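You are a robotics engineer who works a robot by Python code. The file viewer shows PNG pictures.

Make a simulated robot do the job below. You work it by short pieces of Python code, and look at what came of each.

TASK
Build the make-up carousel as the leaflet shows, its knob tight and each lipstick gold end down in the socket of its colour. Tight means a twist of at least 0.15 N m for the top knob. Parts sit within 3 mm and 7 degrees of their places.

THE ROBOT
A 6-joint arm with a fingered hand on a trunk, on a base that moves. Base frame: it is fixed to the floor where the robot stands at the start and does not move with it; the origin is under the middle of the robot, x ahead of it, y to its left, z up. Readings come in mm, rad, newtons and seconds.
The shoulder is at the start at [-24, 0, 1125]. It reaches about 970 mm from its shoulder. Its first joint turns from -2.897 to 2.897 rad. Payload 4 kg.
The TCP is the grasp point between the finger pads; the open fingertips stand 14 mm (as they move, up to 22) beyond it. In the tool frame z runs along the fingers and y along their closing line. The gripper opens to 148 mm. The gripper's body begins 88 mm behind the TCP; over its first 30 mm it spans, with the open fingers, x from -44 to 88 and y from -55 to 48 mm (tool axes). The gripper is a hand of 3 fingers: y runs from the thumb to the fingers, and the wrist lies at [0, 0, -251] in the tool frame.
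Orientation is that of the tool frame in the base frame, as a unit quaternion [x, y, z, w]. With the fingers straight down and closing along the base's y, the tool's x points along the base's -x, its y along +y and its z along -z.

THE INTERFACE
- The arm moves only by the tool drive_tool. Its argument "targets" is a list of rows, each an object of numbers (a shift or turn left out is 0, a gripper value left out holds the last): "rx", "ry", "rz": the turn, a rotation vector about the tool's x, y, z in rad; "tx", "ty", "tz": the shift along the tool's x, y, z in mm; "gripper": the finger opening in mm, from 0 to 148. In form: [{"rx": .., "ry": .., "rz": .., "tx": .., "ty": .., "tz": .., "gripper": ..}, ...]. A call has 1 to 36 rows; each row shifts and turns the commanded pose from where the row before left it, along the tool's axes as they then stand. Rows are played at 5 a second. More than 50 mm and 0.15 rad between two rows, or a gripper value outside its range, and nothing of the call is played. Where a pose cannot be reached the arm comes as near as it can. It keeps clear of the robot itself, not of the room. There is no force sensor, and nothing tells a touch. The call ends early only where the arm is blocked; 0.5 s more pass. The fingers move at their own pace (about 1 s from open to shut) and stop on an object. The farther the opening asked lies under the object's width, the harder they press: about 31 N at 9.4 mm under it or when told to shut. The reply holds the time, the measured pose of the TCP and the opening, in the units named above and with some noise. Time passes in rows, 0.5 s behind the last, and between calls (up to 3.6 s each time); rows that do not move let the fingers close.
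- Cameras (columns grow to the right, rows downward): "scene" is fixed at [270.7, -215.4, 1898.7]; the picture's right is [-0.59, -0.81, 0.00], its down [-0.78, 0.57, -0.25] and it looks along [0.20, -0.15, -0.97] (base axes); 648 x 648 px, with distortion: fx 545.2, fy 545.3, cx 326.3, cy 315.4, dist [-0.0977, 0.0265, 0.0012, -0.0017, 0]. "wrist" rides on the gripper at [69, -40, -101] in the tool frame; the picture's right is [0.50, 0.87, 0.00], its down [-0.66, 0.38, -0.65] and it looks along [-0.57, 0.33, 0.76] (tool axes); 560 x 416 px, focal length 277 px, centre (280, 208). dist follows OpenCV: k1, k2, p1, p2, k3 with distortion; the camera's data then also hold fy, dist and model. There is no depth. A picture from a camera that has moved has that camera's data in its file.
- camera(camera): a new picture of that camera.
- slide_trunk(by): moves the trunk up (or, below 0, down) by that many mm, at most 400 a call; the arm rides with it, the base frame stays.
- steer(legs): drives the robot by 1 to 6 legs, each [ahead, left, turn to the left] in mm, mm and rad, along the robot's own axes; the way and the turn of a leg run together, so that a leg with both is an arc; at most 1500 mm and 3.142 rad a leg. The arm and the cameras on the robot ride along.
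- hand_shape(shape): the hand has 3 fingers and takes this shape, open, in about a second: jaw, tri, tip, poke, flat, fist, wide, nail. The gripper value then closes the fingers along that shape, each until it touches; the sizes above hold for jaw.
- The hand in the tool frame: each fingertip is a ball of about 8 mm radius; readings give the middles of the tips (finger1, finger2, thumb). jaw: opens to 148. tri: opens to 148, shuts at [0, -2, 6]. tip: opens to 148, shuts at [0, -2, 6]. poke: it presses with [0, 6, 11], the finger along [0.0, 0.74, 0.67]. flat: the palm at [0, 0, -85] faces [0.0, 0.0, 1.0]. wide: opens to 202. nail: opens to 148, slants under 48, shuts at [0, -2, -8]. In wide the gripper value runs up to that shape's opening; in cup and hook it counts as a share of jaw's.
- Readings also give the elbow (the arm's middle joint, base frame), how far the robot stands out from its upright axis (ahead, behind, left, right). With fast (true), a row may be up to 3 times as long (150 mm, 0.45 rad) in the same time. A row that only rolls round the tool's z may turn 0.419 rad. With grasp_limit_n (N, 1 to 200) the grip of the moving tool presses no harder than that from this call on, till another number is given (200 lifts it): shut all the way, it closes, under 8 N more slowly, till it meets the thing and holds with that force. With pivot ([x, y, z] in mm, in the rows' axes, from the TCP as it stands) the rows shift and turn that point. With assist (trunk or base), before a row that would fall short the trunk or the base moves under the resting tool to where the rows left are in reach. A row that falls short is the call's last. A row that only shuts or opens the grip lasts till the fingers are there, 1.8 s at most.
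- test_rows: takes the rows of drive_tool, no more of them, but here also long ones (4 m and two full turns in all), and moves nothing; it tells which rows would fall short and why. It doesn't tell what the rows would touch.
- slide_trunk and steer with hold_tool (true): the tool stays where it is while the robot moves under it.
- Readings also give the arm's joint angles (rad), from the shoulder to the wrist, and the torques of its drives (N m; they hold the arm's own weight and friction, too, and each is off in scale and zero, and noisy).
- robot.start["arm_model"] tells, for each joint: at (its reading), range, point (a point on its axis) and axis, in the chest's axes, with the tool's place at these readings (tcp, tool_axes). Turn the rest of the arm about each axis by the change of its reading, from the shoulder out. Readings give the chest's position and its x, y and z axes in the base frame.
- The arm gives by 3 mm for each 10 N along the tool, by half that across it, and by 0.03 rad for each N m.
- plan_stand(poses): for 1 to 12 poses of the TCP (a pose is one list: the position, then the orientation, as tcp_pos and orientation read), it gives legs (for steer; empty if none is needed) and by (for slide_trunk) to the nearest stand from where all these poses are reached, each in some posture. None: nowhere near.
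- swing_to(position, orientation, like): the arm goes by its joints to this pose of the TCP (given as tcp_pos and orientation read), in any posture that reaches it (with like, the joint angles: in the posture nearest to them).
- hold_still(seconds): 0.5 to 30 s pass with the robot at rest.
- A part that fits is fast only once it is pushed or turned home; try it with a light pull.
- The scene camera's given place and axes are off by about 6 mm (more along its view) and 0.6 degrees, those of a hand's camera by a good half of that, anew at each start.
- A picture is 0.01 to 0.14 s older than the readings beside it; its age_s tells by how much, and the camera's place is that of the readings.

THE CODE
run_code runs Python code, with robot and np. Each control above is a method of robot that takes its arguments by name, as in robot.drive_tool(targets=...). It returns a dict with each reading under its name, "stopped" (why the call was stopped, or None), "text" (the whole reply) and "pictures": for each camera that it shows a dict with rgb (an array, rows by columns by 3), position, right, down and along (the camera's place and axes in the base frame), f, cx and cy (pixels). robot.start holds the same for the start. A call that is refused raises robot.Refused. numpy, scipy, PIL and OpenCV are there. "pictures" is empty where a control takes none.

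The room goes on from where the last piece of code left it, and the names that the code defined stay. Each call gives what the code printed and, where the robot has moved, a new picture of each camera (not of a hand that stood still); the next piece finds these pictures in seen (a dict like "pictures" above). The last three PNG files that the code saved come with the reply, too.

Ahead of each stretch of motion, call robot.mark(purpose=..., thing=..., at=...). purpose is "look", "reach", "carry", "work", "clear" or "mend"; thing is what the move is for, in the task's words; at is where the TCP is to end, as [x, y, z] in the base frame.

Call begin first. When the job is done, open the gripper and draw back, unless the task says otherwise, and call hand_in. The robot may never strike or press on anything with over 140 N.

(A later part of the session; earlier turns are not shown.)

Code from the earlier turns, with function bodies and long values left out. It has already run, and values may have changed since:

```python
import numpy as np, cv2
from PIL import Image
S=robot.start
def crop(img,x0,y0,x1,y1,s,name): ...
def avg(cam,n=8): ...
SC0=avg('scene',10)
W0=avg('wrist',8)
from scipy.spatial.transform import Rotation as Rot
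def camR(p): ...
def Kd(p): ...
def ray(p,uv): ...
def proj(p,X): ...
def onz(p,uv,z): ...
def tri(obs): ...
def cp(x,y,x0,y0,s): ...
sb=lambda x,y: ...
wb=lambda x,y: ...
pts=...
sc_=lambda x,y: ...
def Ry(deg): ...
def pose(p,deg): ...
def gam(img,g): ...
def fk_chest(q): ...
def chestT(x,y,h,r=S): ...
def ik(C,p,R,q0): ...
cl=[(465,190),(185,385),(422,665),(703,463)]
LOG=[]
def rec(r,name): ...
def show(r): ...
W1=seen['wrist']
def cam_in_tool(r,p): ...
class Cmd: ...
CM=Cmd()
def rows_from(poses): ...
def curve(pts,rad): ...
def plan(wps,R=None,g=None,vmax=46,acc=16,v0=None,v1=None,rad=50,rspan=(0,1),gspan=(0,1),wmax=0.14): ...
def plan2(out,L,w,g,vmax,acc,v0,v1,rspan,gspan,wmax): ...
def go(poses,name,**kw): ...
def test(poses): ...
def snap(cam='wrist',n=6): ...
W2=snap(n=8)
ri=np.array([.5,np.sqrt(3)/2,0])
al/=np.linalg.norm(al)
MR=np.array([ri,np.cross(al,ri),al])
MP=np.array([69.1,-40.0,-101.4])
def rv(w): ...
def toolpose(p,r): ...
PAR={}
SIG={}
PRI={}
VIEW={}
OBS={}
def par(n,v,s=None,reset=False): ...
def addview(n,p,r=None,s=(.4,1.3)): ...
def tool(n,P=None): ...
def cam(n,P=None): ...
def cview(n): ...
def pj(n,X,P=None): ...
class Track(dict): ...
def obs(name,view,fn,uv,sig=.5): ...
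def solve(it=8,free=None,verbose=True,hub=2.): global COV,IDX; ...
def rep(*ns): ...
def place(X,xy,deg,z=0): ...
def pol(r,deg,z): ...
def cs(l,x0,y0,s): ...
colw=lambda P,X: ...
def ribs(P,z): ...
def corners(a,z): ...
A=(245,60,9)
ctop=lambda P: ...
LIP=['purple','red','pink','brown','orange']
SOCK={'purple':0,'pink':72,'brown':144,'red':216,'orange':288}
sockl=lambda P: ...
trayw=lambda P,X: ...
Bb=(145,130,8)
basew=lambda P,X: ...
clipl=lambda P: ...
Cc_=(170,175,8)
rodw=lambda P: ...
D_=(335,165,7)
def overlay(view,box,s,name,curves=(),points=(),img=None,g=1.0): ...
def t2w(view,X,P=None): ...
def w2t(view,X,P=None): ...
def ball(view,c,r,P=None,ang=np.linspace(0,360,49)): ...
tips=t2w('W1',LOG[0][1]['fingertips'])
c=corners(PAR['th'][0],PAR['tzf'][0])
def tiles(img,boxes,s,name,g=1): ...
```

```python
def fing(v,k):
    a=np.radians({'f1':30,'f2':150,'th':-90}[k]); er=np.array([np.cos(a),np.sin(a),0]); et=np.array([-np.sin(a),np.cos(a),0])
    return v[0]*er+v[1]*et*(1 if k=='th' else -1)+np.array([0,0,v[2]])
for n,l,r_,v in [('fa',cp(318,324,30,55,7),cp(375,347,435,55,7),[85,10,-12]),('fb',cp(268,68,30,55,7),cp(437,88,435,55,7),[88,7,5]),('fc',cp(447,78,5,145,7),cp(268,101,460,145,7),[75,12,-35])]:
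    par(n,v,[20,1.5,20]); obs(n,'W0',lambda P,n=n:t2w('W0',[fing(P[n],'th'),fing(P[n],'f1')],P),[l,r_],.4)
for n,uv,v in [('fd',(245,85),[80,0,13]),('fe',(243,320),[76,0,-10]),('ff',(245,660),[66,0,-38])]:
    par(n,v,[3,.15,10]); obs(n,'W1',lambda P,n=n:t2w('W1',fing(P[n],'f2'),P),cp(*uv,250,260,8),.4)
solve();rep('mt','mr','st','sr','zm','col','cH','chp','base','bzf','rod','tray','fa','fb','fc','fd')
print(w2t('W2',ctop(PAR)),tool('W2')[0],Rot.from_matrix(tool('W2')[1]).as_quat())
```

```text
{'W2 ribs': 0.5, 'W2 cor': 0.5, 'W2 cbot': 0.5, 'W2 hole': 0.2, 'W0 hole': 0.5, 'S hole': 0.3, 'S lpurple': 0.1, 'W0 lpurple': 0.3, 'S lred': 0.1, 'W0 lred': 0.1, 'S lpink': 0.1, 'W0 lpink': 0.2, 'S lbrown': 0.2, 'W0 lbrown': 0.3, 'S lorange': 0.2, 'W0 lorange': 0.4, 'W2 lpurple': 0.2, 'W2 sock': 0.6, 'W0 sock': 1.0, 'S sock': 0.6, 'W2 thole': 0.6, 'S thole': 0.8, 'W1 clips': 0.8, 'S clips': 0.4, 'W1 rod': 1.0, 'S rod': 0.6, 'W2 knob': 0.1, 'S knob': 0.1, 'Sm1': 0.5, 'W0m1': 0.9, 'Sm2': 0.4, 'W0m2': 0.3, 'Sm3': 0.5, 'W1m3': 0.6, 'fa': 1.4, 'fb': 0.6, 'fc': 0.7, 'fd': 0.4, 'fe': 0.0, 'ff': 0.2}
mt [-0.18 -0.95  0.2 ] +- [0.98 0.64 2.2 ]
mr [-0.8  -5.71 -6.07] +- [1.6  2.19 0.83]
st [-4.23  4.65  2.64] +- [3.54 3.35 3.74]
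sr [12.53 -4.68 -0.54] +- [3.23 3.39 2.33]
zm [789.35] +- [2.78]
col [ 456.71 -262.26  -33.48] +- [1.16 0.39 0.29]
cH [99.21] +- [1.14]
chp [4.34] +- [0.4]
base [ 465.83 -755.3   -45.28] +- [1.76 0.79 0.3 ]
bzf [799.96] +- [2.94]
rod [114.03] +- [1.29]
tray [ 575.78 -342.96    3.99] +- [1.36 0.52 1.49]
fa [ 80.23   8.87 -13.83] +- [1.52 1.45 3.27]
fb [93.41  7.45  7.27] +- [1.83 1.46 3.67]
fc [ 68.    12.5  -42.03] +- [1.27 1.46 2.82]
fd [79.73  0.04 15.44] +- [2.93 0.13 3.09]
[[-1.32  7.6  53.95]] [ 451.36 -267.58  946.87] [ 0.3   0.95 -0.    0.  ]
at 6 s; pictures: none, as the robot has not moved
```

```python
def offs(view):
    """measured minus commanded pose at that view"""
    t,R=tool(view); p,Rc=VIEW[view]['cmd']; return t-p,(Rot.from_matrix(R)*Rc.inv())
VIEW['W2']['cmd']=LOG[1][1]['cmd']
dp,dR=offs('W2');print(dp,dR.as_rotvec()*1e3)
yaw=PAR['col'][2]
want=np.r_[PAR['col'][:2],878.5]-Ry(yaw).apply([0,.6,0])
robot.mark(purpose='reach',thing='column',at=[float(x) for x in want])
Rw=Rot.from_rotvec(-0.7*dR.as_rotvec())*Ry(yaw)
tg=want-dp*np.array([1,.8,.7])
ps=plan([tg+[0,0,35],tg],R=Rw,g=56,vmax=22,acc=8,rad=20,rspan=(0,.6),gspan=(0,.7))
r=go(ps,'colgrasp0')
W3=snap();addview('W3',W3,r);VIEW['W3']['cmd']=r['cmd']
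print(tool('W3')[0]-want,offs('W3')[1].as_rotvec()*1e3)
overlay('W3',(170,100,390,300),5,'a.png',[],[colw(PAR,ribs(PAR,PAR['cH'][0])),ctop(PAR),t2w('W3',r['fingertips'])],img=W3['dark'])
```

```text
[ 2.23 -1.1   1.87] [-3.67  0.89  0.65]
colgrasp0 rows 6 stopped None t 8.0 cmd [ 454.14 -261.89  877.19] err [ 1.66 -0.31  0.31] rot err mrad [-0.07  1.97 -3.74] gap 56.5
   tips [[30.9, 17.8, 6.7], [-31.3, 17.9, 6.5], [0.0, -35.6, 5.8]] j [-0.515, 0.433, 0.0, 2.155, -0.152, 0.442, -0.756] tq [-0.4, -15.8, -0.92, -5.02, 0.05, 0.0, 0.07]
[-0.69  0.79 -0.86] [-0.94  0.79 -2.77]
at 8 s; pictures: scene, wrist, a.png
```

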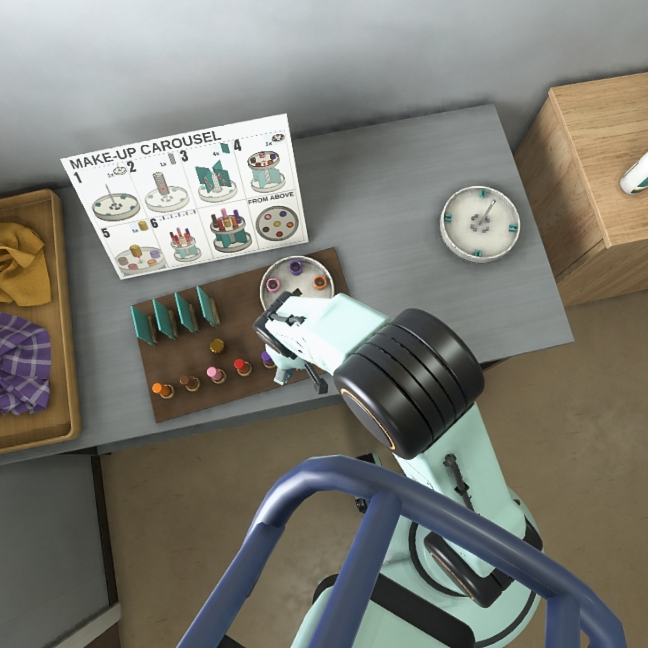

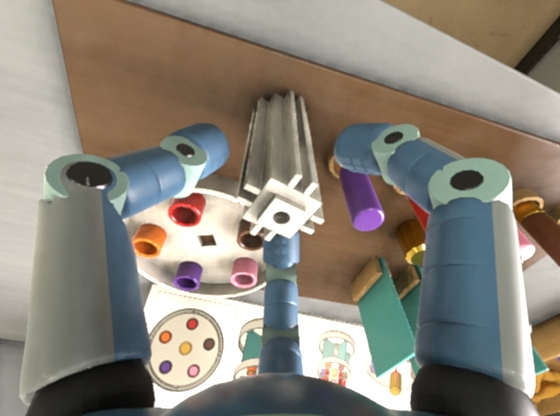

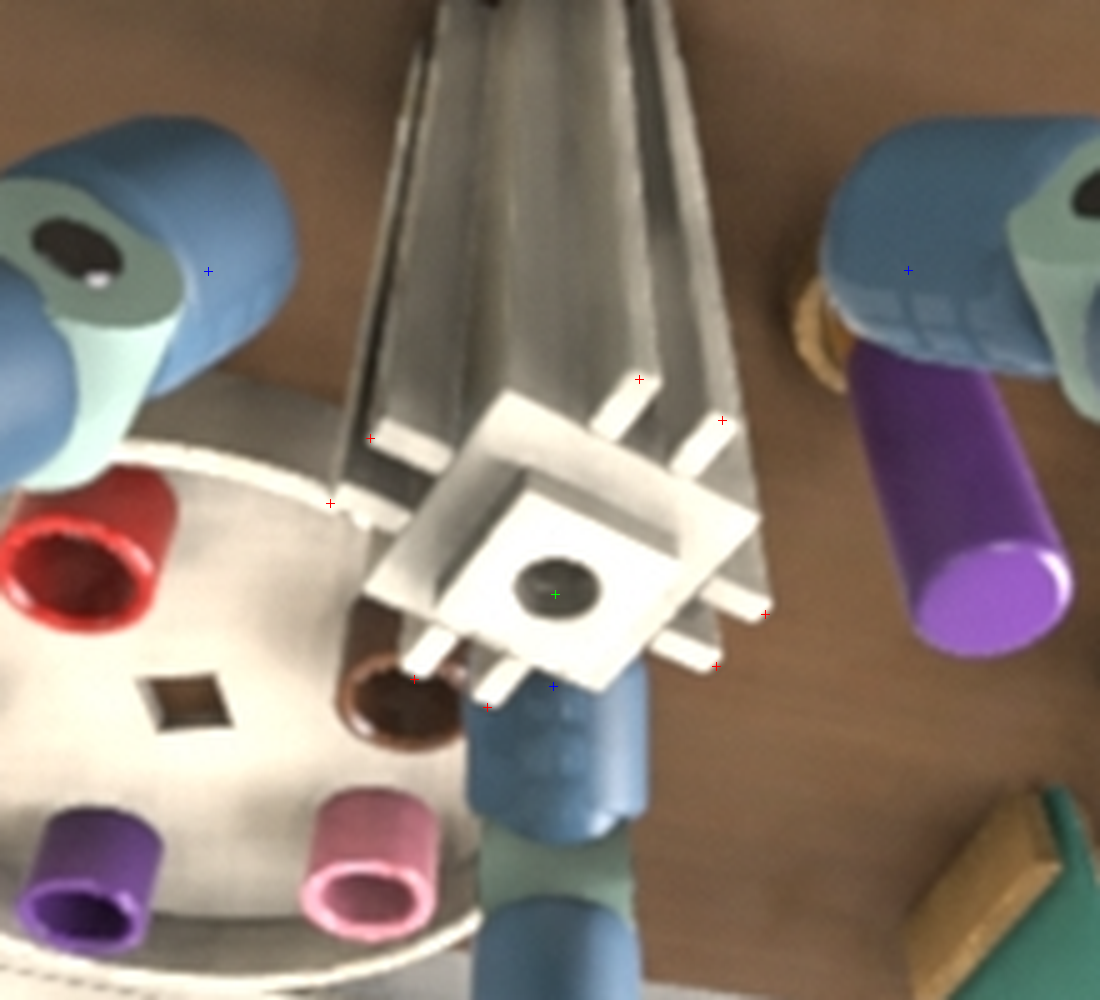

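```python
from scipy.ndimage import map_coordinates, gaussian_filter1d
def find_edges(view,X,X2,rng=2.0,sign=0,img='rgb',thr=4,chan=None):
    im=VIEW[view]['p'][img].astype(float); u=pj(view,X);t=pj(view,X2)-u;t/=np.linalg.norm(t,axis=1)[:,None]+1e-12;n=np.c_[-t[:,1],t[:,0]]
    d=np.arange(-rng-1,rng+1.001,.1); pr=0
    for o in (-.7,0,.7):
        Q=u[:,None]+d[None,:,None]*n[:,None]+o*t[:,None]
        pr=pr+np.stack([map_coordinates(im[...,c],[Q[...,1],Q[...,0]],order=3,mode='nearest') for c in range(3)],-1)/3
    gr=gaussian_filter1d(pr,4,axis=1,order=1,mode='nearest')*10
    if chan is not None: G=gr@np.array(chan,float); G=G*sign if sign else np.abs(G)
    else: G=np.linalg.norm(gr,axis=2)/1.73 if sign==0 else sign*gr.mean(2)
    G=G[:,10:-10];dd=d[10:-10];i=G.argmax(1);ok=(i>0)&(i<len(dd)-1)&(G.max(1)>thr)
    return u+dd[i][:,None]*n,n,ok
EDG={}
def eobs(name,view,fn,rng=2.0,sign=0,sig=.3,img='rgb',thr=4,chan=None,neff=4):
    """fn(P) -> polyline; edges are looked for at the middles of its pieces"""
    X=fn(PAR);e,n,ok=find_edges(view,.5*(X[1:]+X[:-1]),X[1:],rng,sign,img,thr,chan)
    if ok.sum()<2: OBS.pop(name,None);EDG.pop(name,None);print('no edge',name);return
    s=sig*np.sqrt(max(1,ok.sum()/neff))
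    def f(P):
        X=fn(P);return ((pj(view,.5*(X[1:]+X[:-1]),P)-e)*n).sum(1)[ok]/s
    OBS[name]=f;EDG[name]=(view,fn,e[ok],(rng,sign,sig,img,thr,chan,neff))
def refind(prefix='',rng=None):
    for k,(v,fn,e,a) in list(EDG.items()):
        if k.startswith(prefix): eobs(k,v,fn,*(((rng or a[0]),)+a[1:]))
def drop(prefix):
    for k in list(OBS):
        if k.startswith(prefix): OBS.pop(k);EDG.pop(k,None)
def seg(a,b,n=8,lo=.1,hi=.9): 
    a,b=np.array(a,float),np.array(b,float);return a+np.linspace(lo,hi,n+1)[:,None]*(b-a)
def showedges(view,box,s,name,curves=(),points=(),img=None,g=1):
    im=overlay(view,box,s,None,list(curves),points,img,g)
    for k,(v,fn,e,a) in EDG.items():
        if v!=view: continue
        T=(pj(view,fn(PAR))-box[:2]+.5)*s-.5;cv2.polylines(im,[(T*16).astype(np.int32)],False,(255,0,0),1,cv2.LINE_AA,4)
        for u in (e-box[:2]+.5)*s-.5: cv2.circle(im,(int(round(u[0])),int(round(u[1]))),2,(0,255,0),-1)
    Image.fromarray(im).save(name)
A3=(170,100,5)
obs('W3 ribs','W3',lambda P:colw(P,ribs(P,P['cH'][0])),cs([(648,377),(729,418),(764,612),(713,664),(485,703),(409,674),(334,495),(377,429)],*A3))
obs('W3 cor','W3',lambda P:colw(P,corners(P['ca'][0],P['cH'][0])[[0,1,3]]),cs([(508,390),(760,519),(364,587)],*A3))
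obs('W3 hole','W3',ctop,cp(557,588,*A3),.3)
obs('W3 lpurple','W3',lambda P:np.r_[P['l_purple'],P['zl']],cp(993,599,*A3),.4)
obs('W3 thole','W3',lambda P:trayw(P,corners(P['th'][0],P['tzf'][0])),cs([(137,678),(217,674),(236,728),(158,733)],*A3))
obs('W3 sock','W3',lambda P:trayw(P,sockl(P)[:4]),cs([(81,916),(369,899),(407,702),(77,577)],*A3),.4)
par('cpg',7.3);par('crt',1.3,.3)
obs('W3 peg','W3',lambda P:colw(P,corners(P['cpg'][0],P['cH'][0]+P['chp'][0])),cs([(527,491),(681,566),(599,690),(438,611)],*A3),.7)
for i,(ix,sg) in enumerate([(1,1),(6,-1)]):
    pass
solve(verbose=False);rep('mt','mr','zm','col','cH','chp','ca','cb','cw','cpg','th','tray','tsa','tzf','tzs','zl')
print(w2t('W3',ctop(PAR)))
overlay('W3',(235,80,335,180),10,'a.png',[],[colw(PAR,ribs(PAR,0)),colw(PAR,corners(PAR['ca'][0],0))],g=.8)
```

```text
mt [-0.42 -0.81  0.21] +- [0.92 0.62 2.2 ]
mr [-0.03 -4.29 -6.  ] +- [1.41 1.77 0.81]
zm [787.78] +- [2.57]
col [ 457.27 -262.13  -34.45] +- [1.08 0.28 0.18]
cH [99.59] +- [0.95]
chp [4.39] +- [0.17]
ca [12.76] +- [0.11]
cb [19.96] +- [0.14]
cw [4.02] +- [0.07]
cpg [7.84] +- [0.14]
th [7.87] +- [0.15]
tray [ 576.84 -342.82    2.59] +- [1.21 0.44 1.04]
tsa [-35.84] +- [1.05]
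tzf [4.28] +- [0.81]
tzs [23.46] +- [0.84]
zl [861.07] +- [2.45]
[[ -1.41   0.88 -13.99]]
at 8 s; pictures: a.png
```

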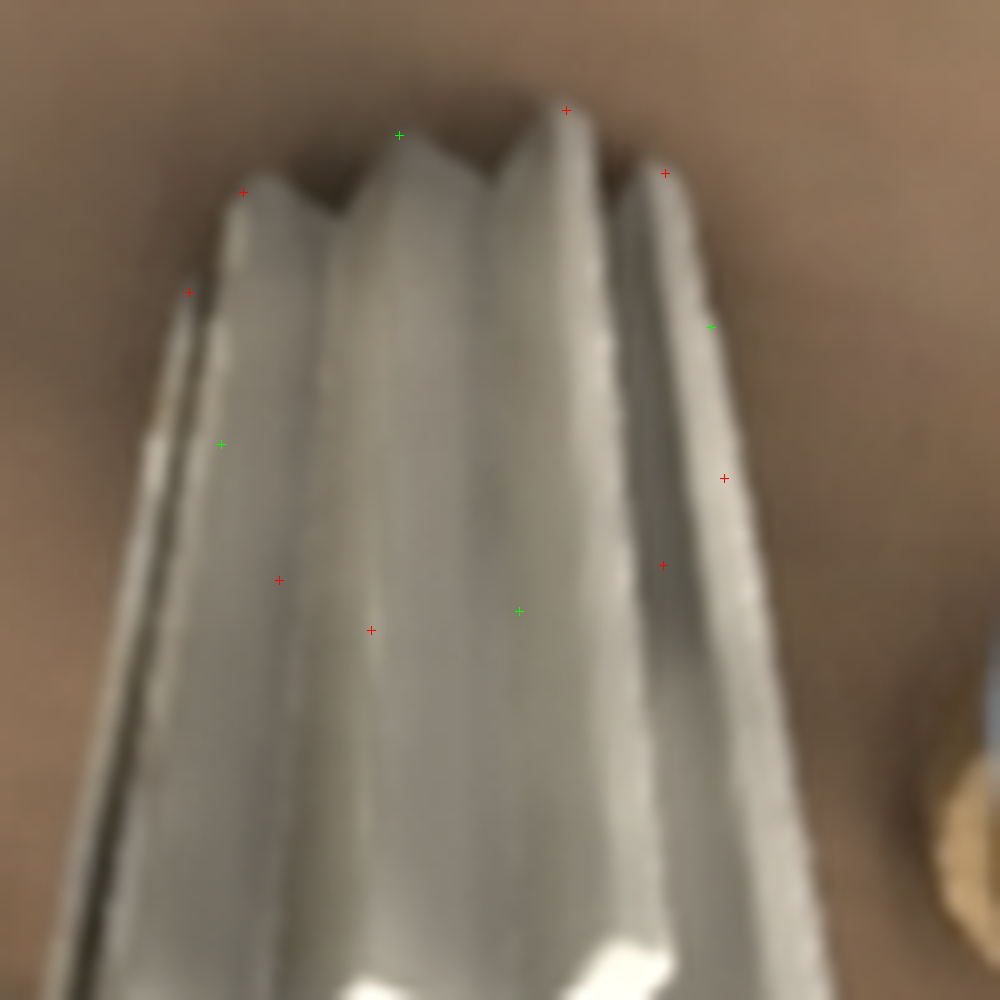

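```python
A3b=(235,80,10)
obs('W3 cbot','W3',lambda P:colw(P,np.r_[ribs(P,0)[[0,1,7,6]],corners(P['ca'][0],0)[:1]]),cs([(570,103),(667,165),(252,180),(190,288),(405,130)],*A3b),.6)
solve(verbose=False)
d=w2t('W3',ctop(PAR))[0];print(d)
p1=CM.p+CM.R.apply([d[0]*.85,d[1]-.6,0])
r=go([(p1,CM.R,44.),(p1,CM.R,20.)],'colclose',grasp_limit_n=20)
W4=snap();addview('W4',W4,r);VIEW['W4']['cmd']=r['cmd']
overlay('W4',(190,80,370,260),6,'a.png',[],[colw(PAR,ribs(PAR,PAR['cH'][0])),ctop(PAR),colw(PAR,ribs(PAR,0)[[0,1,7,6]])],img=W4['dark'])
```

```text
[ -1.3    0.84 -14.39]
colclose rows 2 stopped None t 9.5 cmd [ 455.19 -262.3   877.19] err [-0.49 -0.5   0.91] rot err mrad [-0.07  1.97 -3.74] gap 34.9
   tips [[16.7, 10.0, 2.6], [-18.7, 12.0, 4.0], [-0.7, -22.8, 4.7]] j [-0.515, 0.431, 0.0, 2.154, -0.15, 0.443, -0.759] tq [-0.46, -16.89, -0.9, -5.62, 0.1, 0.11, 0.06]
at 9 s; pictures: scene, wrist, a.png
```

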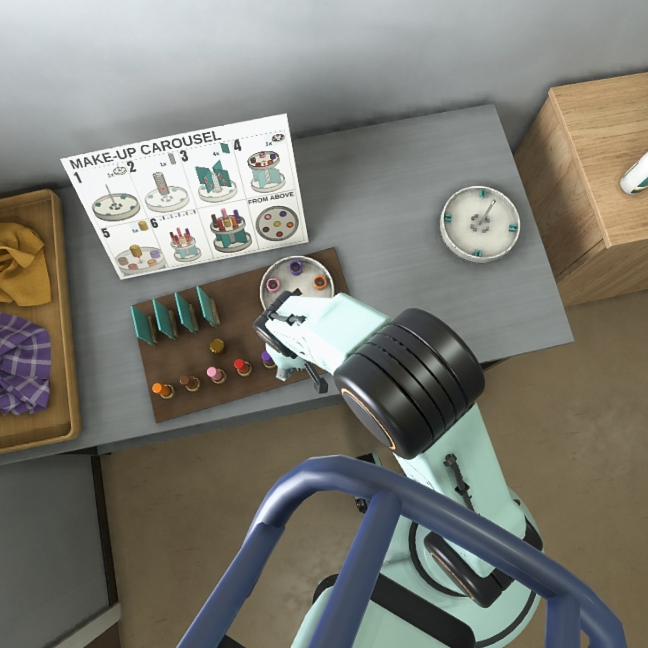

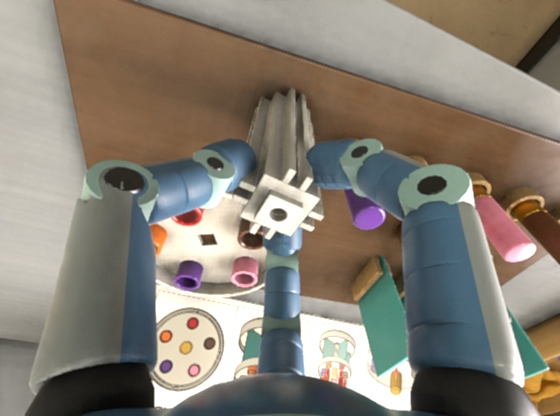

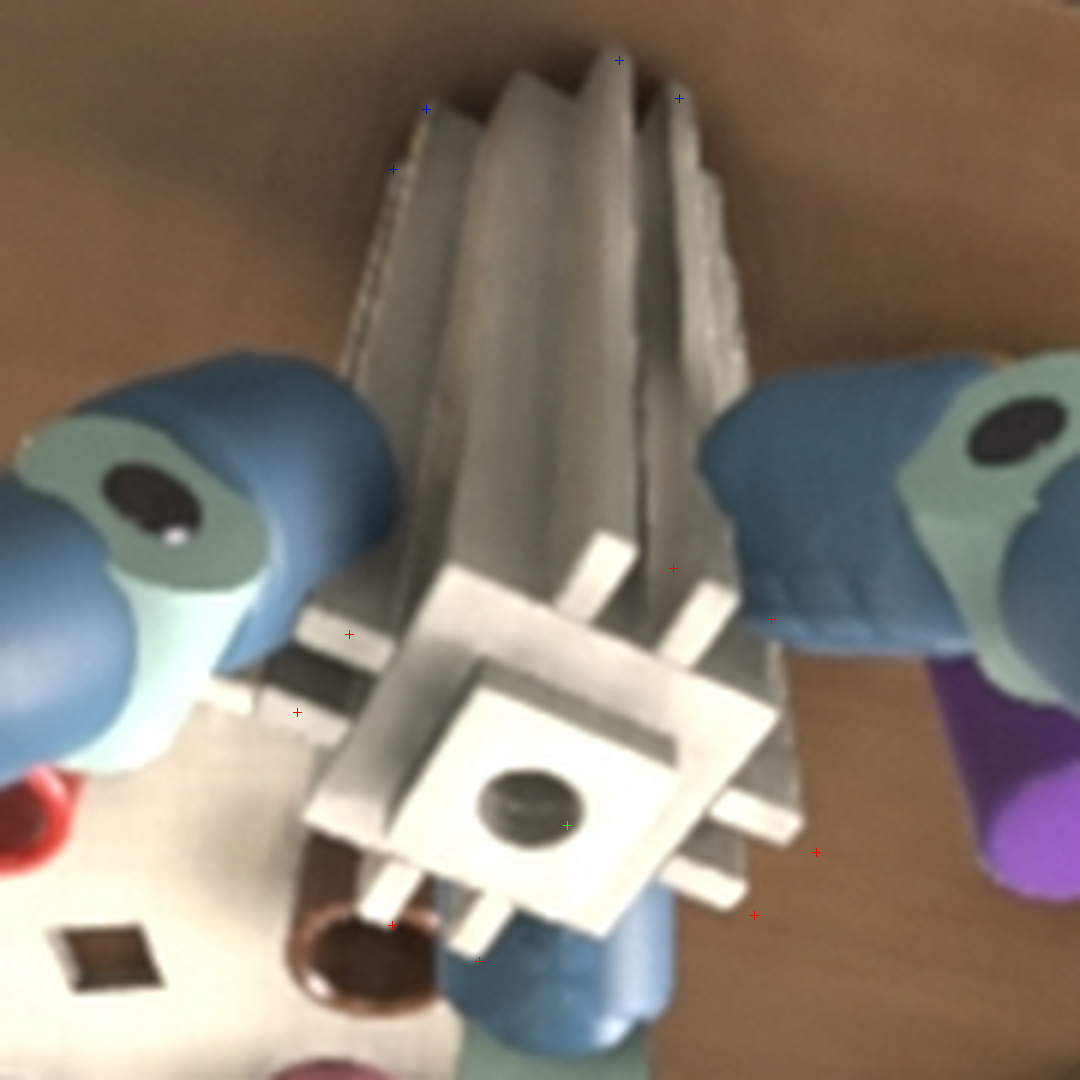

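```python
b=PAR['base'].copy(); ztip=PAR['bzf'][0]+PAR['rod'][0]; print(b,ztip)
tg=np.array([b[0]+3,b[1]+42,ztip+90+14])
robot.mark(purpose='carry',thing='column',at=[float(b[0]),float(b[1]),float(PAR['bzf'][0]+90)])
ps=plan([CM.p+[0,0,70],[tg[0],-560,tg[2]],tg],R=b[2],rad=[55,120],rspan=(.15,.9),acc=12)
r=go(ps,'colcarry')
r=robot.hold_still(seconds=.5); r['cmd']=(CM.p.copy(),CM.R); print(np.array(r['tcp_pos'])-CM.p,r['orientation'],r['fingertips'])
W5=snap(n=10);addview('W5',W5,r);VIEW['W5']['cmd']=r['cmd'];print(offs('W5')[0],offs('W5')[1].as_rotvec()*1e3)
overlay('W5',(150,0,350,160),7,'a.png',[],[basew(PAR,clipl(PAR)),rodw(PAR)],img=W5['dark'])
overlay('W5',(220,140,340,250),9,'b.png',img=W5['dark'])
```

```text
[ 466.75 -755.68  -45.28] 913.0283947776729
colcarry rows 15 stopped None t 12.9 cmd [ 469.75 -713.68 1017.03] err [ 1.25 -0.62  0.87] rot err mrad [ 3.69 -1.54 -0.15] gap 34.9
   tips [[16.7, 10.0, 2.6], [-18.7, 12.0, 4.0], [-0.1, -22.4, 5.2]] j [0.37, 0.567, 0.0, 1.347, 0.058, 1.105, -1.595] tq [1.56, -21.51, -0.74, -8.46, -0.02, 0.03, 0.1]
[ 1.35 -0.52  0.87] [0.385, 0.923, 0.001, 0.001] [[16.7, 10.0, 2.6], [-18.7, 12.0, 4.0], [-0.1, -22.4, 5.2]]
[ 1.89 -1.28  0.81] [ 0.67 -2.46 -0.52]
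at 13 s; pictures: scene, wrist, a.png, b.png
```

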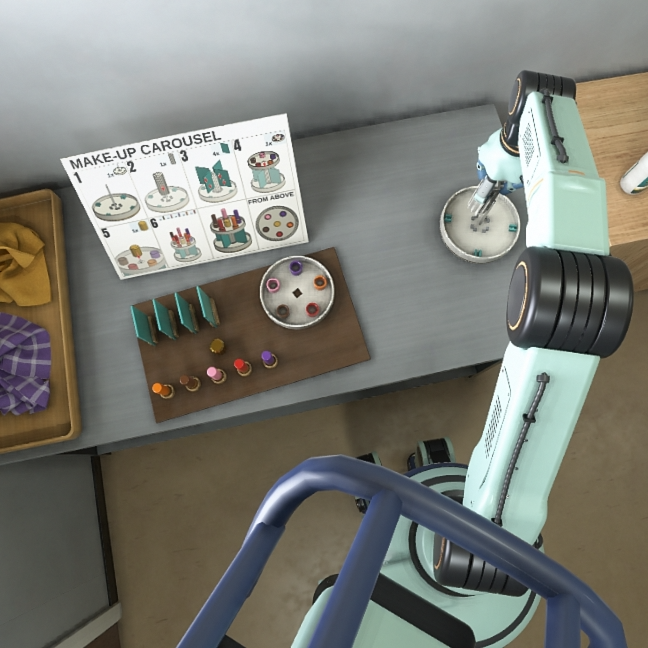

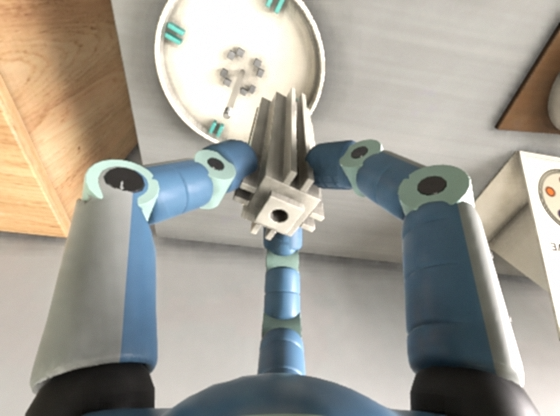

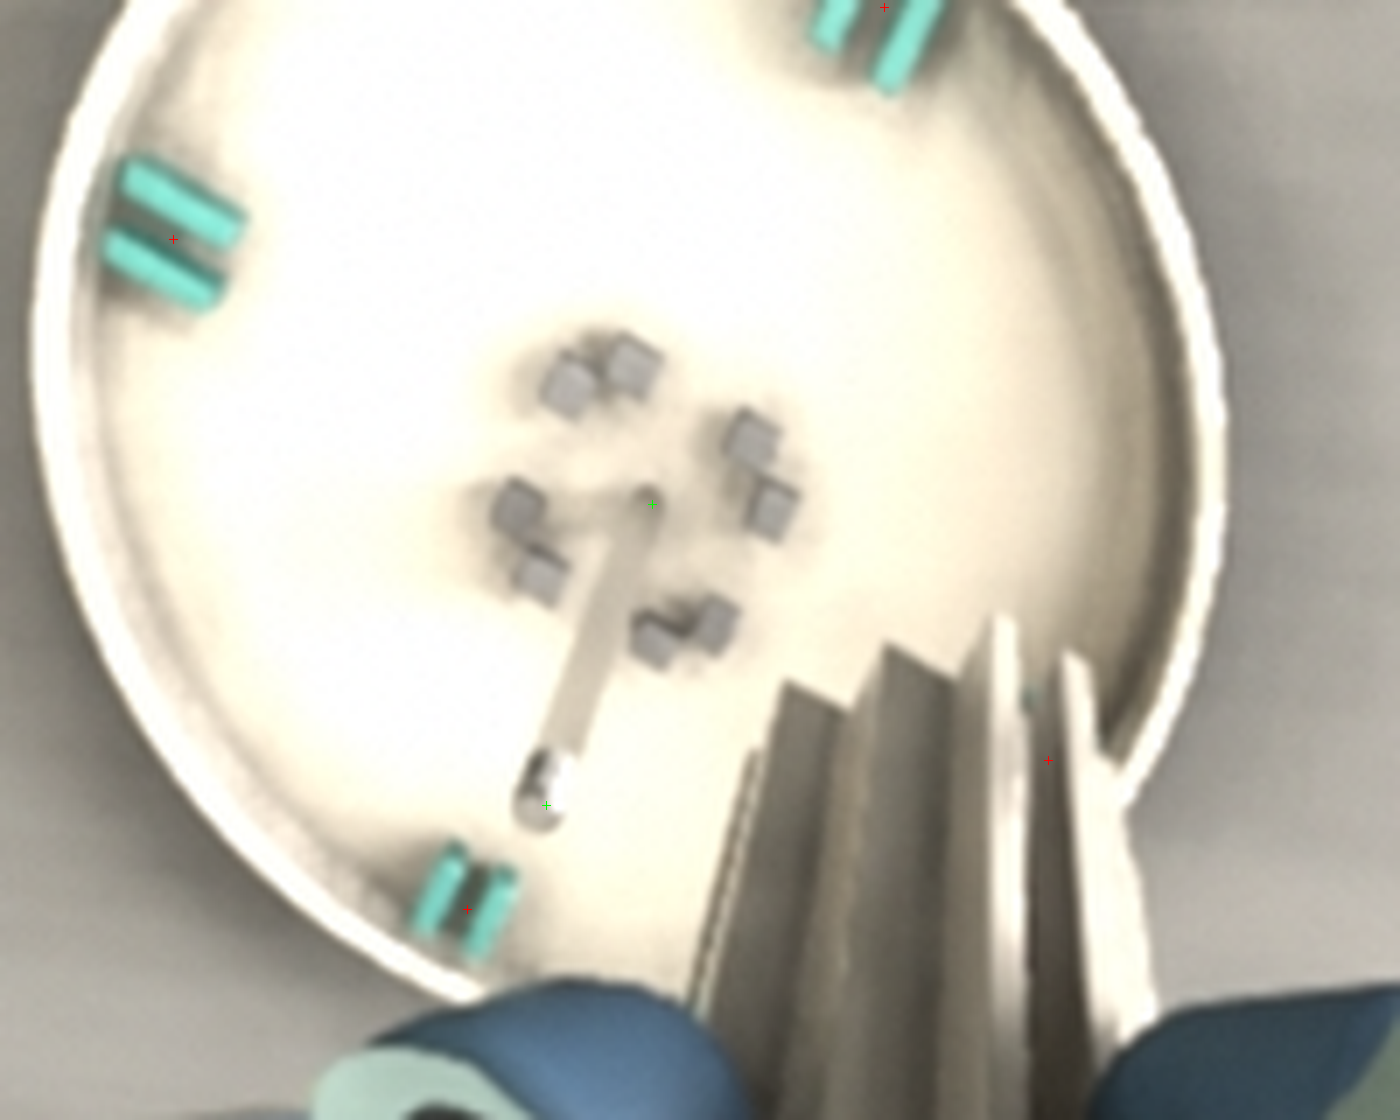

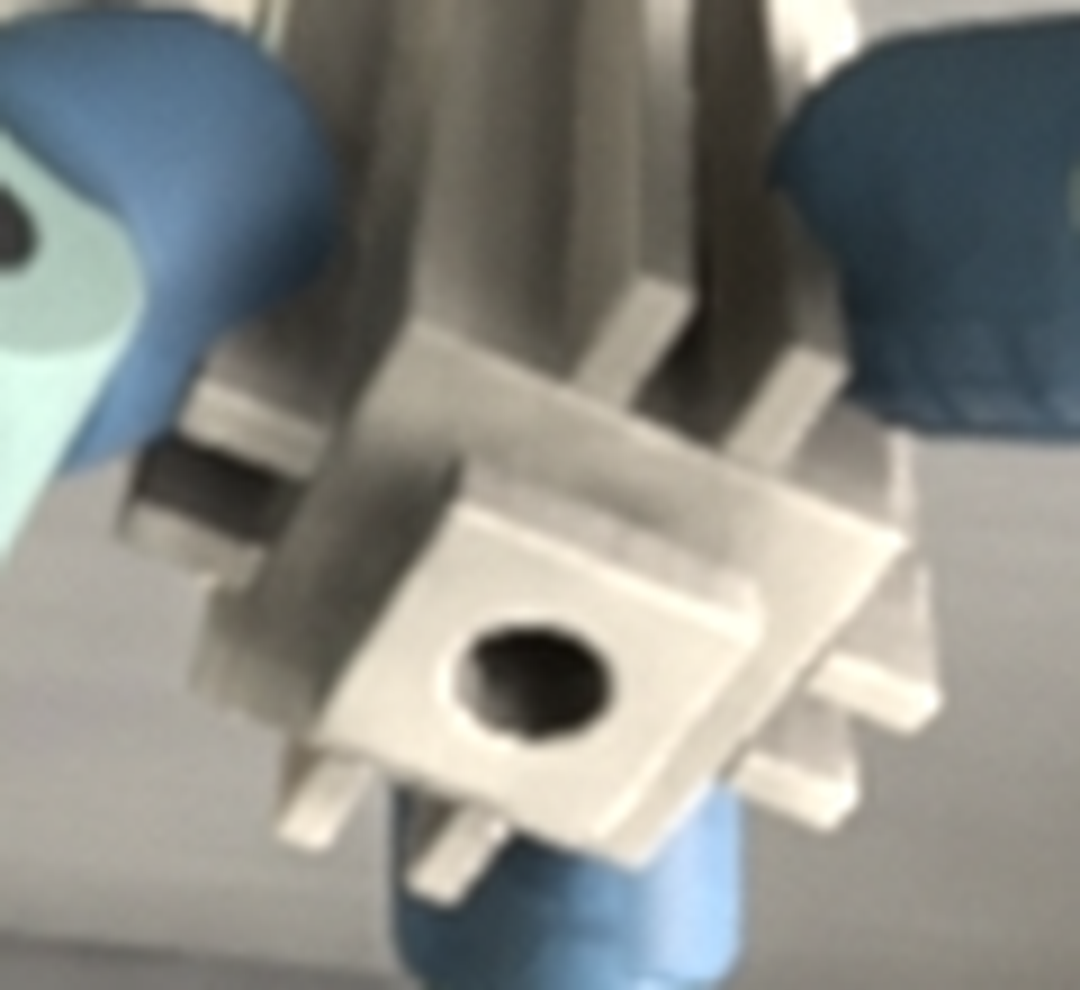

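```python
RT=np.diag([-1.,1,-1])   # part frame (z up) -> tool frame
def held(P,n,view,X):
    h=P[n]; return t2w(view,(np.atleast_2d(np.array(X,float))@RT.T)@rv(np.radians(h[3:])).T+h[:3],P)
par('hc',[0,-1,89,0,0,0])
def ribc(P,z):
    b,w,t=P['cb'][0],P['cw'][0],P['crt'][0]; q=np.array([[-b,-w-t,z],[-b,-w+t,z],[-b,w-t,z],[-b,w+t,z]])
    return np.vstack([place(q,(0,0),a) for a in (0,-90,-180,-270)])
obs('W3 peg','W3',lambda P:colw(P,corners(P['cpg'][0],P['cH'][0]+P['chp'][0])[[0,1,3]]),cs([(527,491),(681,566),(438,611)],*A3),.7)
B5=(220,140,9);A5=(150,0,7)
H5=lambda P,X:held(P,'hc','W5',X)
obs('W5 ribs','W5',lambda P:H5(P,ribc(P,P['cH'][0])[[0,1,2,3,4,5,6,7,8,9,10,11,12,14,15]]),cs([(648,279),(694,296),(805,349),(850,367),(943,703),(914,733),(858,800),(828,831),(451,906),(408,887),(317,852),(277,833),(115,535),(178,418),(205,378)],*B5),.5)
OBS.pop('W5 ribs')
print(ribc(PAR,0))
```

```text
[[-19.88  -5.32   0.  ]
 [-19.88  -2.72   0.  ]
 [-19.88   2.72   0.  ]
 [-19.88   5.32   0.  ]
 [ -5.32  19.88   0.  ]
 [ -2.72  19.88   0.  ]
 [  2.72  19.88   0.  ]
 [  5.32  19.88   0.  ]
 [ 19.88   5.32   0.  ]
 [ 19.88   2.72   0.  ]
 [ 19.88  -2.72   0.  ]
 [ 19.88  -5.32   0.  ]
 [  5.32 -19.88   0.  ]
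 [  2.72 -19.88   0.  ]
 [ -2.72 -19.88   0.  ]
 [ -5.32 -19.88   0.  ]]
at 13 s; pictures: none, as the robot has not moved
```

```python
obs('W5 ribs','W5',lambda P:H5(P,ribc(P,P['cH'][0])[[0,1,2,3,4,5,6,7,8,9,10,11,12,14,15]]),cs([(648,279),(694,296),(805,349),(850,367),(943,703),(914,733),(858,800),(828,831),(451,906),(408,887),(317,852),(277,833),(115,535),(178,418),(205,378)],*B5),.5)
obs('W5 cor','W5',lambda P:H5(P,corners(P['ca'][0],P['cH'][0])),cs([(418,317),(905,538),(640,868),(190,680)],*B5),.5)
obs('W5 peg','W5',lambda P:H5(P,corners(P['cpg'][0],P['cH'][0]+P['chp'][0])),cs([(462,503),(752,640),(590,838),(322,735)],*B5),.6)
obs('W5 hole','W5',lambda P:H5(P,[0,0,P['cH'][0]+P['chp'][0]]),cp(532,683,*B5),.3)
def cbot(P):
    a,w,t=P['ca'][0],P['cw'][0],P['crt'][0]
    return np.r_[ribc(P,0)[[0,1,2,3,15,13]],[[-a,-a,0],[-w-t,-a,0],[-a,-w-t,0]]]
obs('W5 cbot','W5',lambda P:H5(P,cbot(P)),cs([(996,612),(1016,622),(1066,650),(1088,660),(785,680),(752,748),(888,643),(848,712),(955,683)],*A5),.5)
par('bs',[16,10,5],[3,3,2])
def studs(P):
    s1,s2,z=P['bs'];return np.array([[-s2,-s1,z],[-s1,-s2,z],[-s1,s2,z],[-s2,s1,z],[s2,s1,z],[s1,s2,z],[s1,-s2,z],[s2,-s1,z]])
obs('W5 studs','W5',lambda P:basew(P,studs(P)),cs([(570,388),(634,364),(752,440),(773,510),(712,627),(657,641),(540,580),(518,510)],*A5),.5)
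obs('W5 rod','W5',lambda P:rodw(P)[1],cp(540,806,*A5),.3)
par('bcl',[7.5,4.3],[2,1])
def clipends(P):
    R,z=P['bRc'][0],P['bzc'][0];l,w=P['bcl'];q=[[R-l,-w,z],[R+l,-w,z],[R-l,w,z],[R+l,w,z]]
    return np.vstack([place(q,(0,0),a) for a in (0,90,180,270)])
obs('W5 clips','W5',lambda P:basew(P,clipends(P)[[0,1,2,3,8,10,12,13,14,15]]),cs([(458,853),(425,932),(509,878),(473,953),(886,92),(824,48),(240,234),(126,171),(214,300),(106,244)],*A5),.6)
solve();rep('mt','mr','st','sr','zm','cH','chp','ca','cb','cw','crt','cpg','hc','base','bzf','rod','bs','bcl','bRc','bzc')
overlay('W5',(150,0,350,160),7,'a.png',[],[basew(PAR,clipends(PAR)),rodw(PAR),basew(PAR,studs(PAR)),H5(PAR,cbot(PAR))],img=W5['dark'])
S5=snap('scene');addview('S5',S5)
overlay('S5',(440,130,530,240),10,'b.png',[H5(PAR,seg(a,b,1,0,1)) for a,b in zip(ribs(PAR,0),ribs(PAR,PAR['cH'][0]))],[rodw(PAR)])
```

```text
{'W2 ribs': 1.1, 'W2 cor': 0.7, 'W2 cbot': 0.4, 'W2 hole': 0.1, 'W0 hole': 0.4, 'S hole': 0.5, 'S lpurple': 0.2, 'W0 lpurple': 0.3, 'S lred': 0.0, 'W0 lred': 0.1, 'S lpink': 0.1, 'W0 lpink': 0.2, 'S lbrown': 0.2, 'W0 lbrown': 0.3, 'S lorange': 0.1, 'W0 lorange': 0.3, 'W2 lpurple': 0.2, 'W2 sock': 0.8, 'W0 sock': 1.1, 'S sock': 0.6, 'W2 thole': 0.5, 'S thole': 0.9, 'W1 clips': 0.9, 'S clips': 0.3, 'W1 rod': 1.2, 'S rod': 0.5, 'W2 knob': 0.1, 'S knob': 0.2, 'Sm1': 0.5, 'W0m1': 0.9, 'Sm2': 0.3, 'W0m2': 0.2, 'Sm3': 0.5, 'W1m3': 0.6, 'fa': 1.4, 'fb': 0.5, 'fc': 0.8, 'fd': 0.3, 'fe': 0.0, 'ff': 0.2, 'W3 ribs': 0.8, 'W3 cor': 0.8, 'W3 hole': 0.7, 'W3 lpurple': 0.1, 'W3 thole': 0.7, 'W3 sock': 0.8, 'W3 peg': 0.4, 'W3 cbot': 0.6, 'W5 ribs': 0.5, 'W5 cor': 1.3, 'W5 peg': 1.0, 'W5 hole': 0.6, 'W5 cbot': 0.7, 'W5 studs': 0.6, 'W5 rod': 0.3, 'W5 clips': 0.6}
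mt [-0.38 -0.71  0.25] +- [0.82 0.55 2.2 ]
mr [ 0.49 -4.9  -5.72] +- [1.12 1.45 0.77]
st [-5.01  3.93  3.73] +- [3.48 3.25 3.24]
sr [13.53 -5.6  -0.58] +- [3.05 3.3  1.42]
zm [787.54] +- [2.51]
cH [100.08] +- [0.7]
chp [4.4] +- [0.12]
ca [12.74] +- [0.09]
cb [19.91] +- [0.12]
cw [3.97] +- [0.05]
crt [1.19] +- [0.06]
cpg [7.62] +- [0.09]
hc [ 0.94  2.01 89.42 -1.69  0.51 -2.47] +- [0.89 0.52 2.47 0.1  0.13 0.16]
base [ 466.36 -755.95  -45.33] +- [1.05 0.5  0.16]
bzf [798.68] +- [2.6]
rod [114.84] +- [1.08]
bs [16.79  9.78  4.78] +- [0.19 0.18 1.12]
bcl [7.65 4.65] +- [0.19 0.18]
bRc [71.58] +- [0.28]
bzc [8.81] +- [0.97]
at 13 s; pictures: a.png, b.png
```

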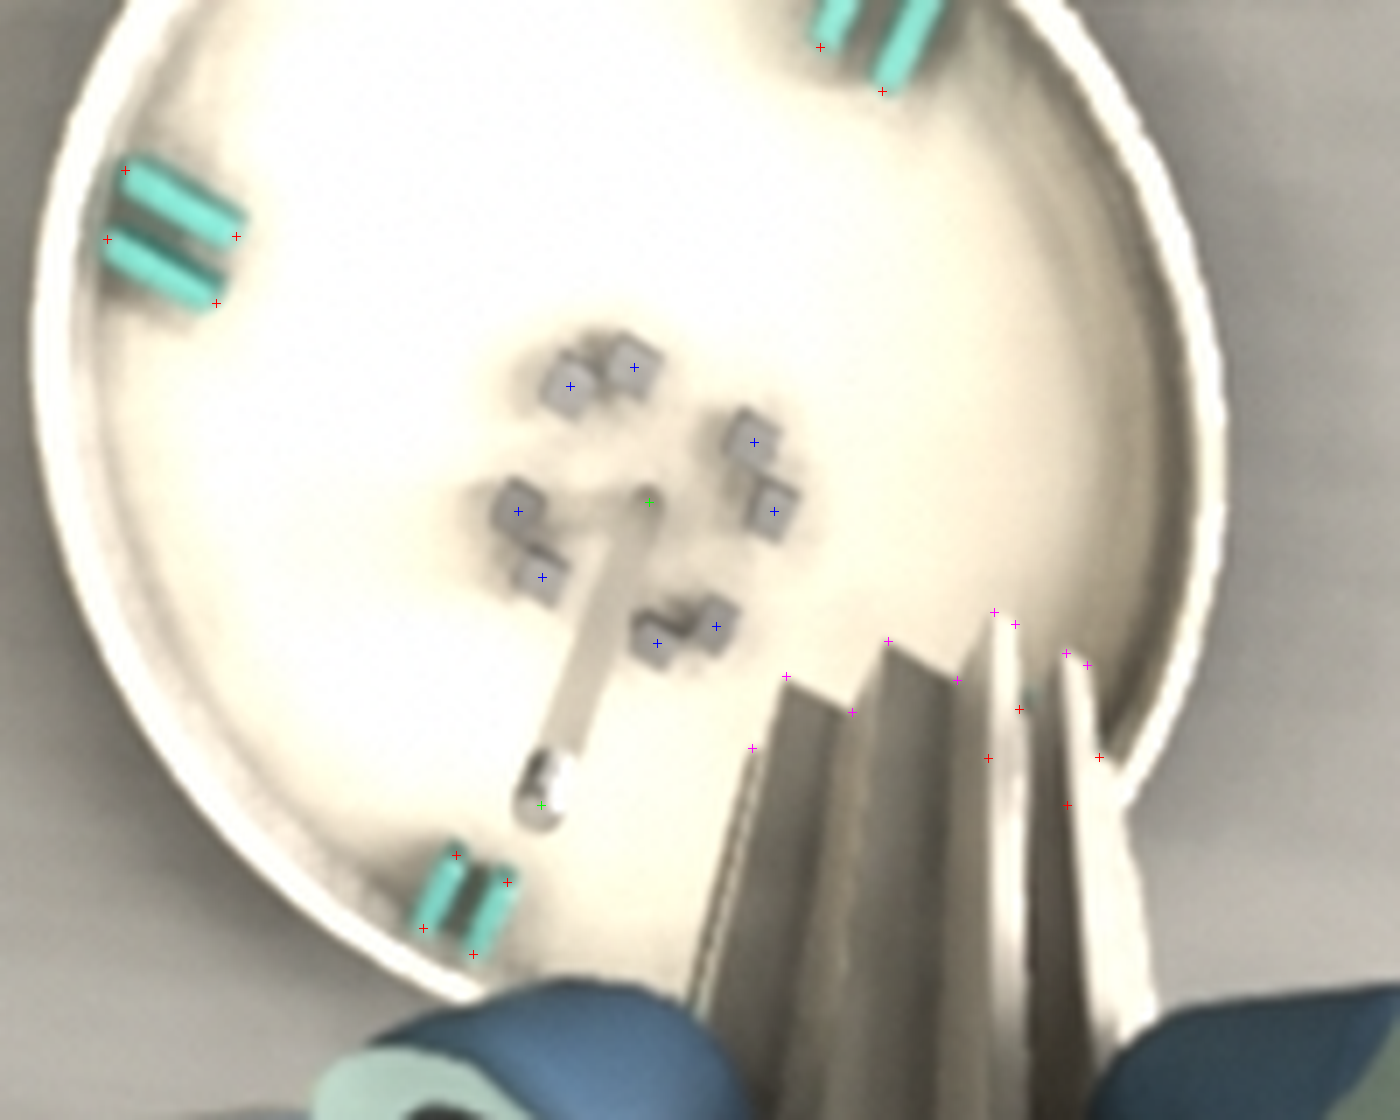

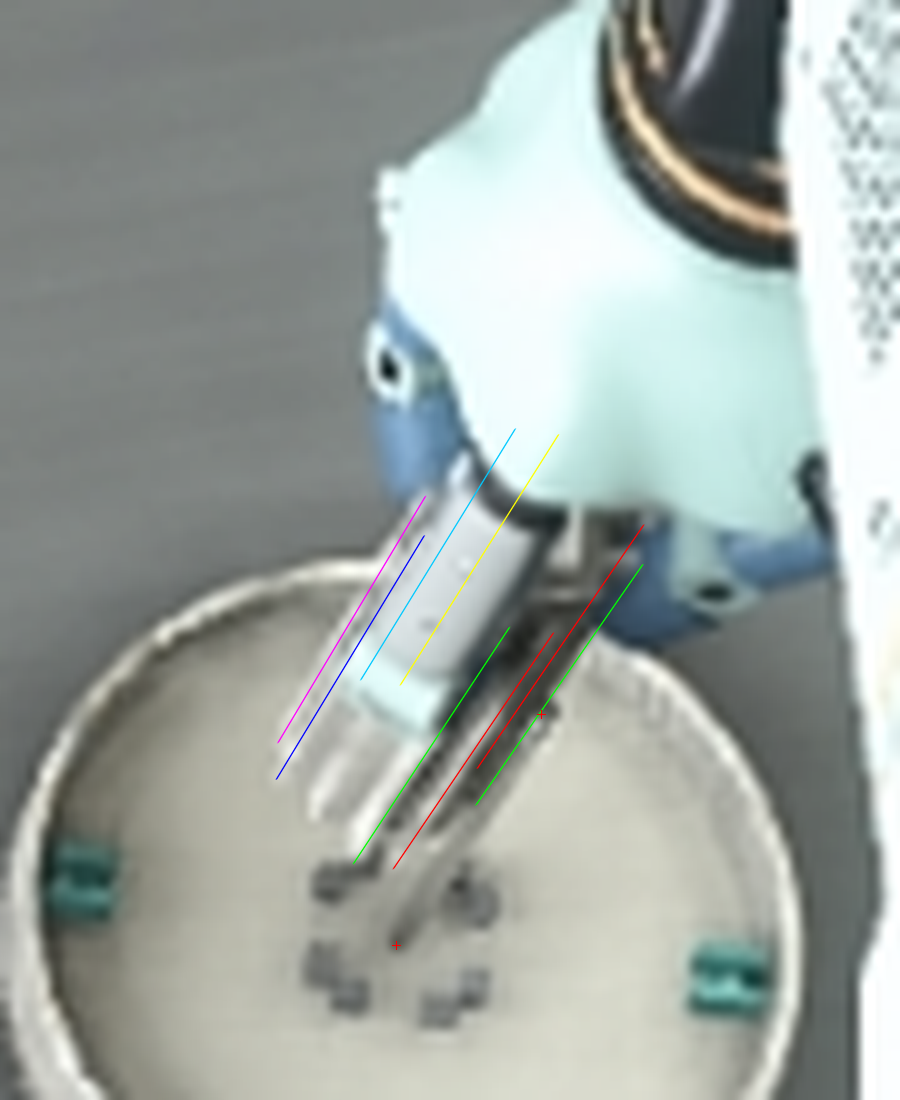

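```python
def unc(fn):
    v0=np.ravel(fn(PAR));J=np.zeros((len(v0),COV.shape[0]));T=Track(PAR);fn(T)
    for n in T.used:
        if n not in IDX: continue
        for j in range(len(PAR[n])):
            o=PAR[n][j];PAR[n][j]=o+1e-3;J[:,IDX[n].start+j]=(np.ravel(fn(PAR))-v0)/1e-3;PAR[n][j]=o
    return v0,np.sqrt(np.diag(J@COV@J.T))
def tool_for(hn,pos,yaw):
    """tool pose that puts the held part's origin at pos, upright, with that heading"""
    h=PAR[hn];Rh=rv(np.radians(h[3:]))@RT;Rp=Rot.from_euler('z',yaw,degrees=True).as_matrix()
    R=Rp@Rh.T;return np.array(pos)-R@h[:3],Rot.from_matrix(R)
def tocmd(view,p,R):
    dp,dR=offs(view);return p-dp,dR.inv()*R
print(unc(lambda P:rodw(P)[1]-H5(P,[0,0,0])[0]))
b=PAR['base'];tip=rodw(PAR)[1]
p,R=tocmd('W5',*tool_for('hc',tip+[0,0,5],b[2]));print(p,CM.p)
ps=plan([p+[0,0,6],p],R=R,vmax=20,acc=7,rad=12,rspan=(0,.7))
r=go(ps,'colabove')
def look(name,r=None,n=8,hold=True):
    if hold:
        r=robot.hold_still(seconds=.5)
    w=snap(n=n);addview(name,w,r);VIEW[name]['cmd']=(CM.p.copy(),CM.R);VIEW[name]['r']=r
    print(name,'offs',offs(name)[0],offs(name)[1].as_rotvec()*1e3,'tips',r['fingertips'],'gap',r['finger_gap'],'tq',r['joint torques']);return w
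W6=look('W6',r,hold=False)
H6=lambda P,X:held(P,'hc','W6',X)
overlay('W6',(180,0,380,160),7,'a.png',[],[basew(PAR,clipends(PAR)),rodw(PAR),basew(PAR,studs(PAR)),H6(PAR,cbot(PAR))],img=W6['dark'])
```

```text
(array([ -6.35, -43.21, -14.93]), array([0.57, 0.33, 1.36]))
[ 464.93 -754.41 1007.13] [ 469.75 -713.68 1017.03]
colabove rows 5 stopped None t 14.7 cmd [ 464.93 -754.41 1007.13] err [-0.23  0.21  1.07] rot err mrad [ 4.24 -1.17  3.98] gap 34.9
   tips [[16.7, 10.0, 2.6], [-18.7, 12.0, 4.0], [-0.1, -22.4, 5.2]] j [0.41, 0.644, 0.0, 1.237, 0.026, 1.133, -1.58] tq [1.26, -24.07, -0.81, -8.84, -0.01, 0.01, 0.12]
W6 offs [ 0.45 -0.27  0.18] [3.5  0.47 3.22] tips [[16.7, 10.0, 2.6], [-18.7, 12.0, 4.0], [-0.1, -22.4, 5.2]] gap 34.9 tq [1.26, -24.07, -0.81, -8.84, -0.01, 0.01, 0.12]
at 15 s; pictures: scene, wrist, a.png
```

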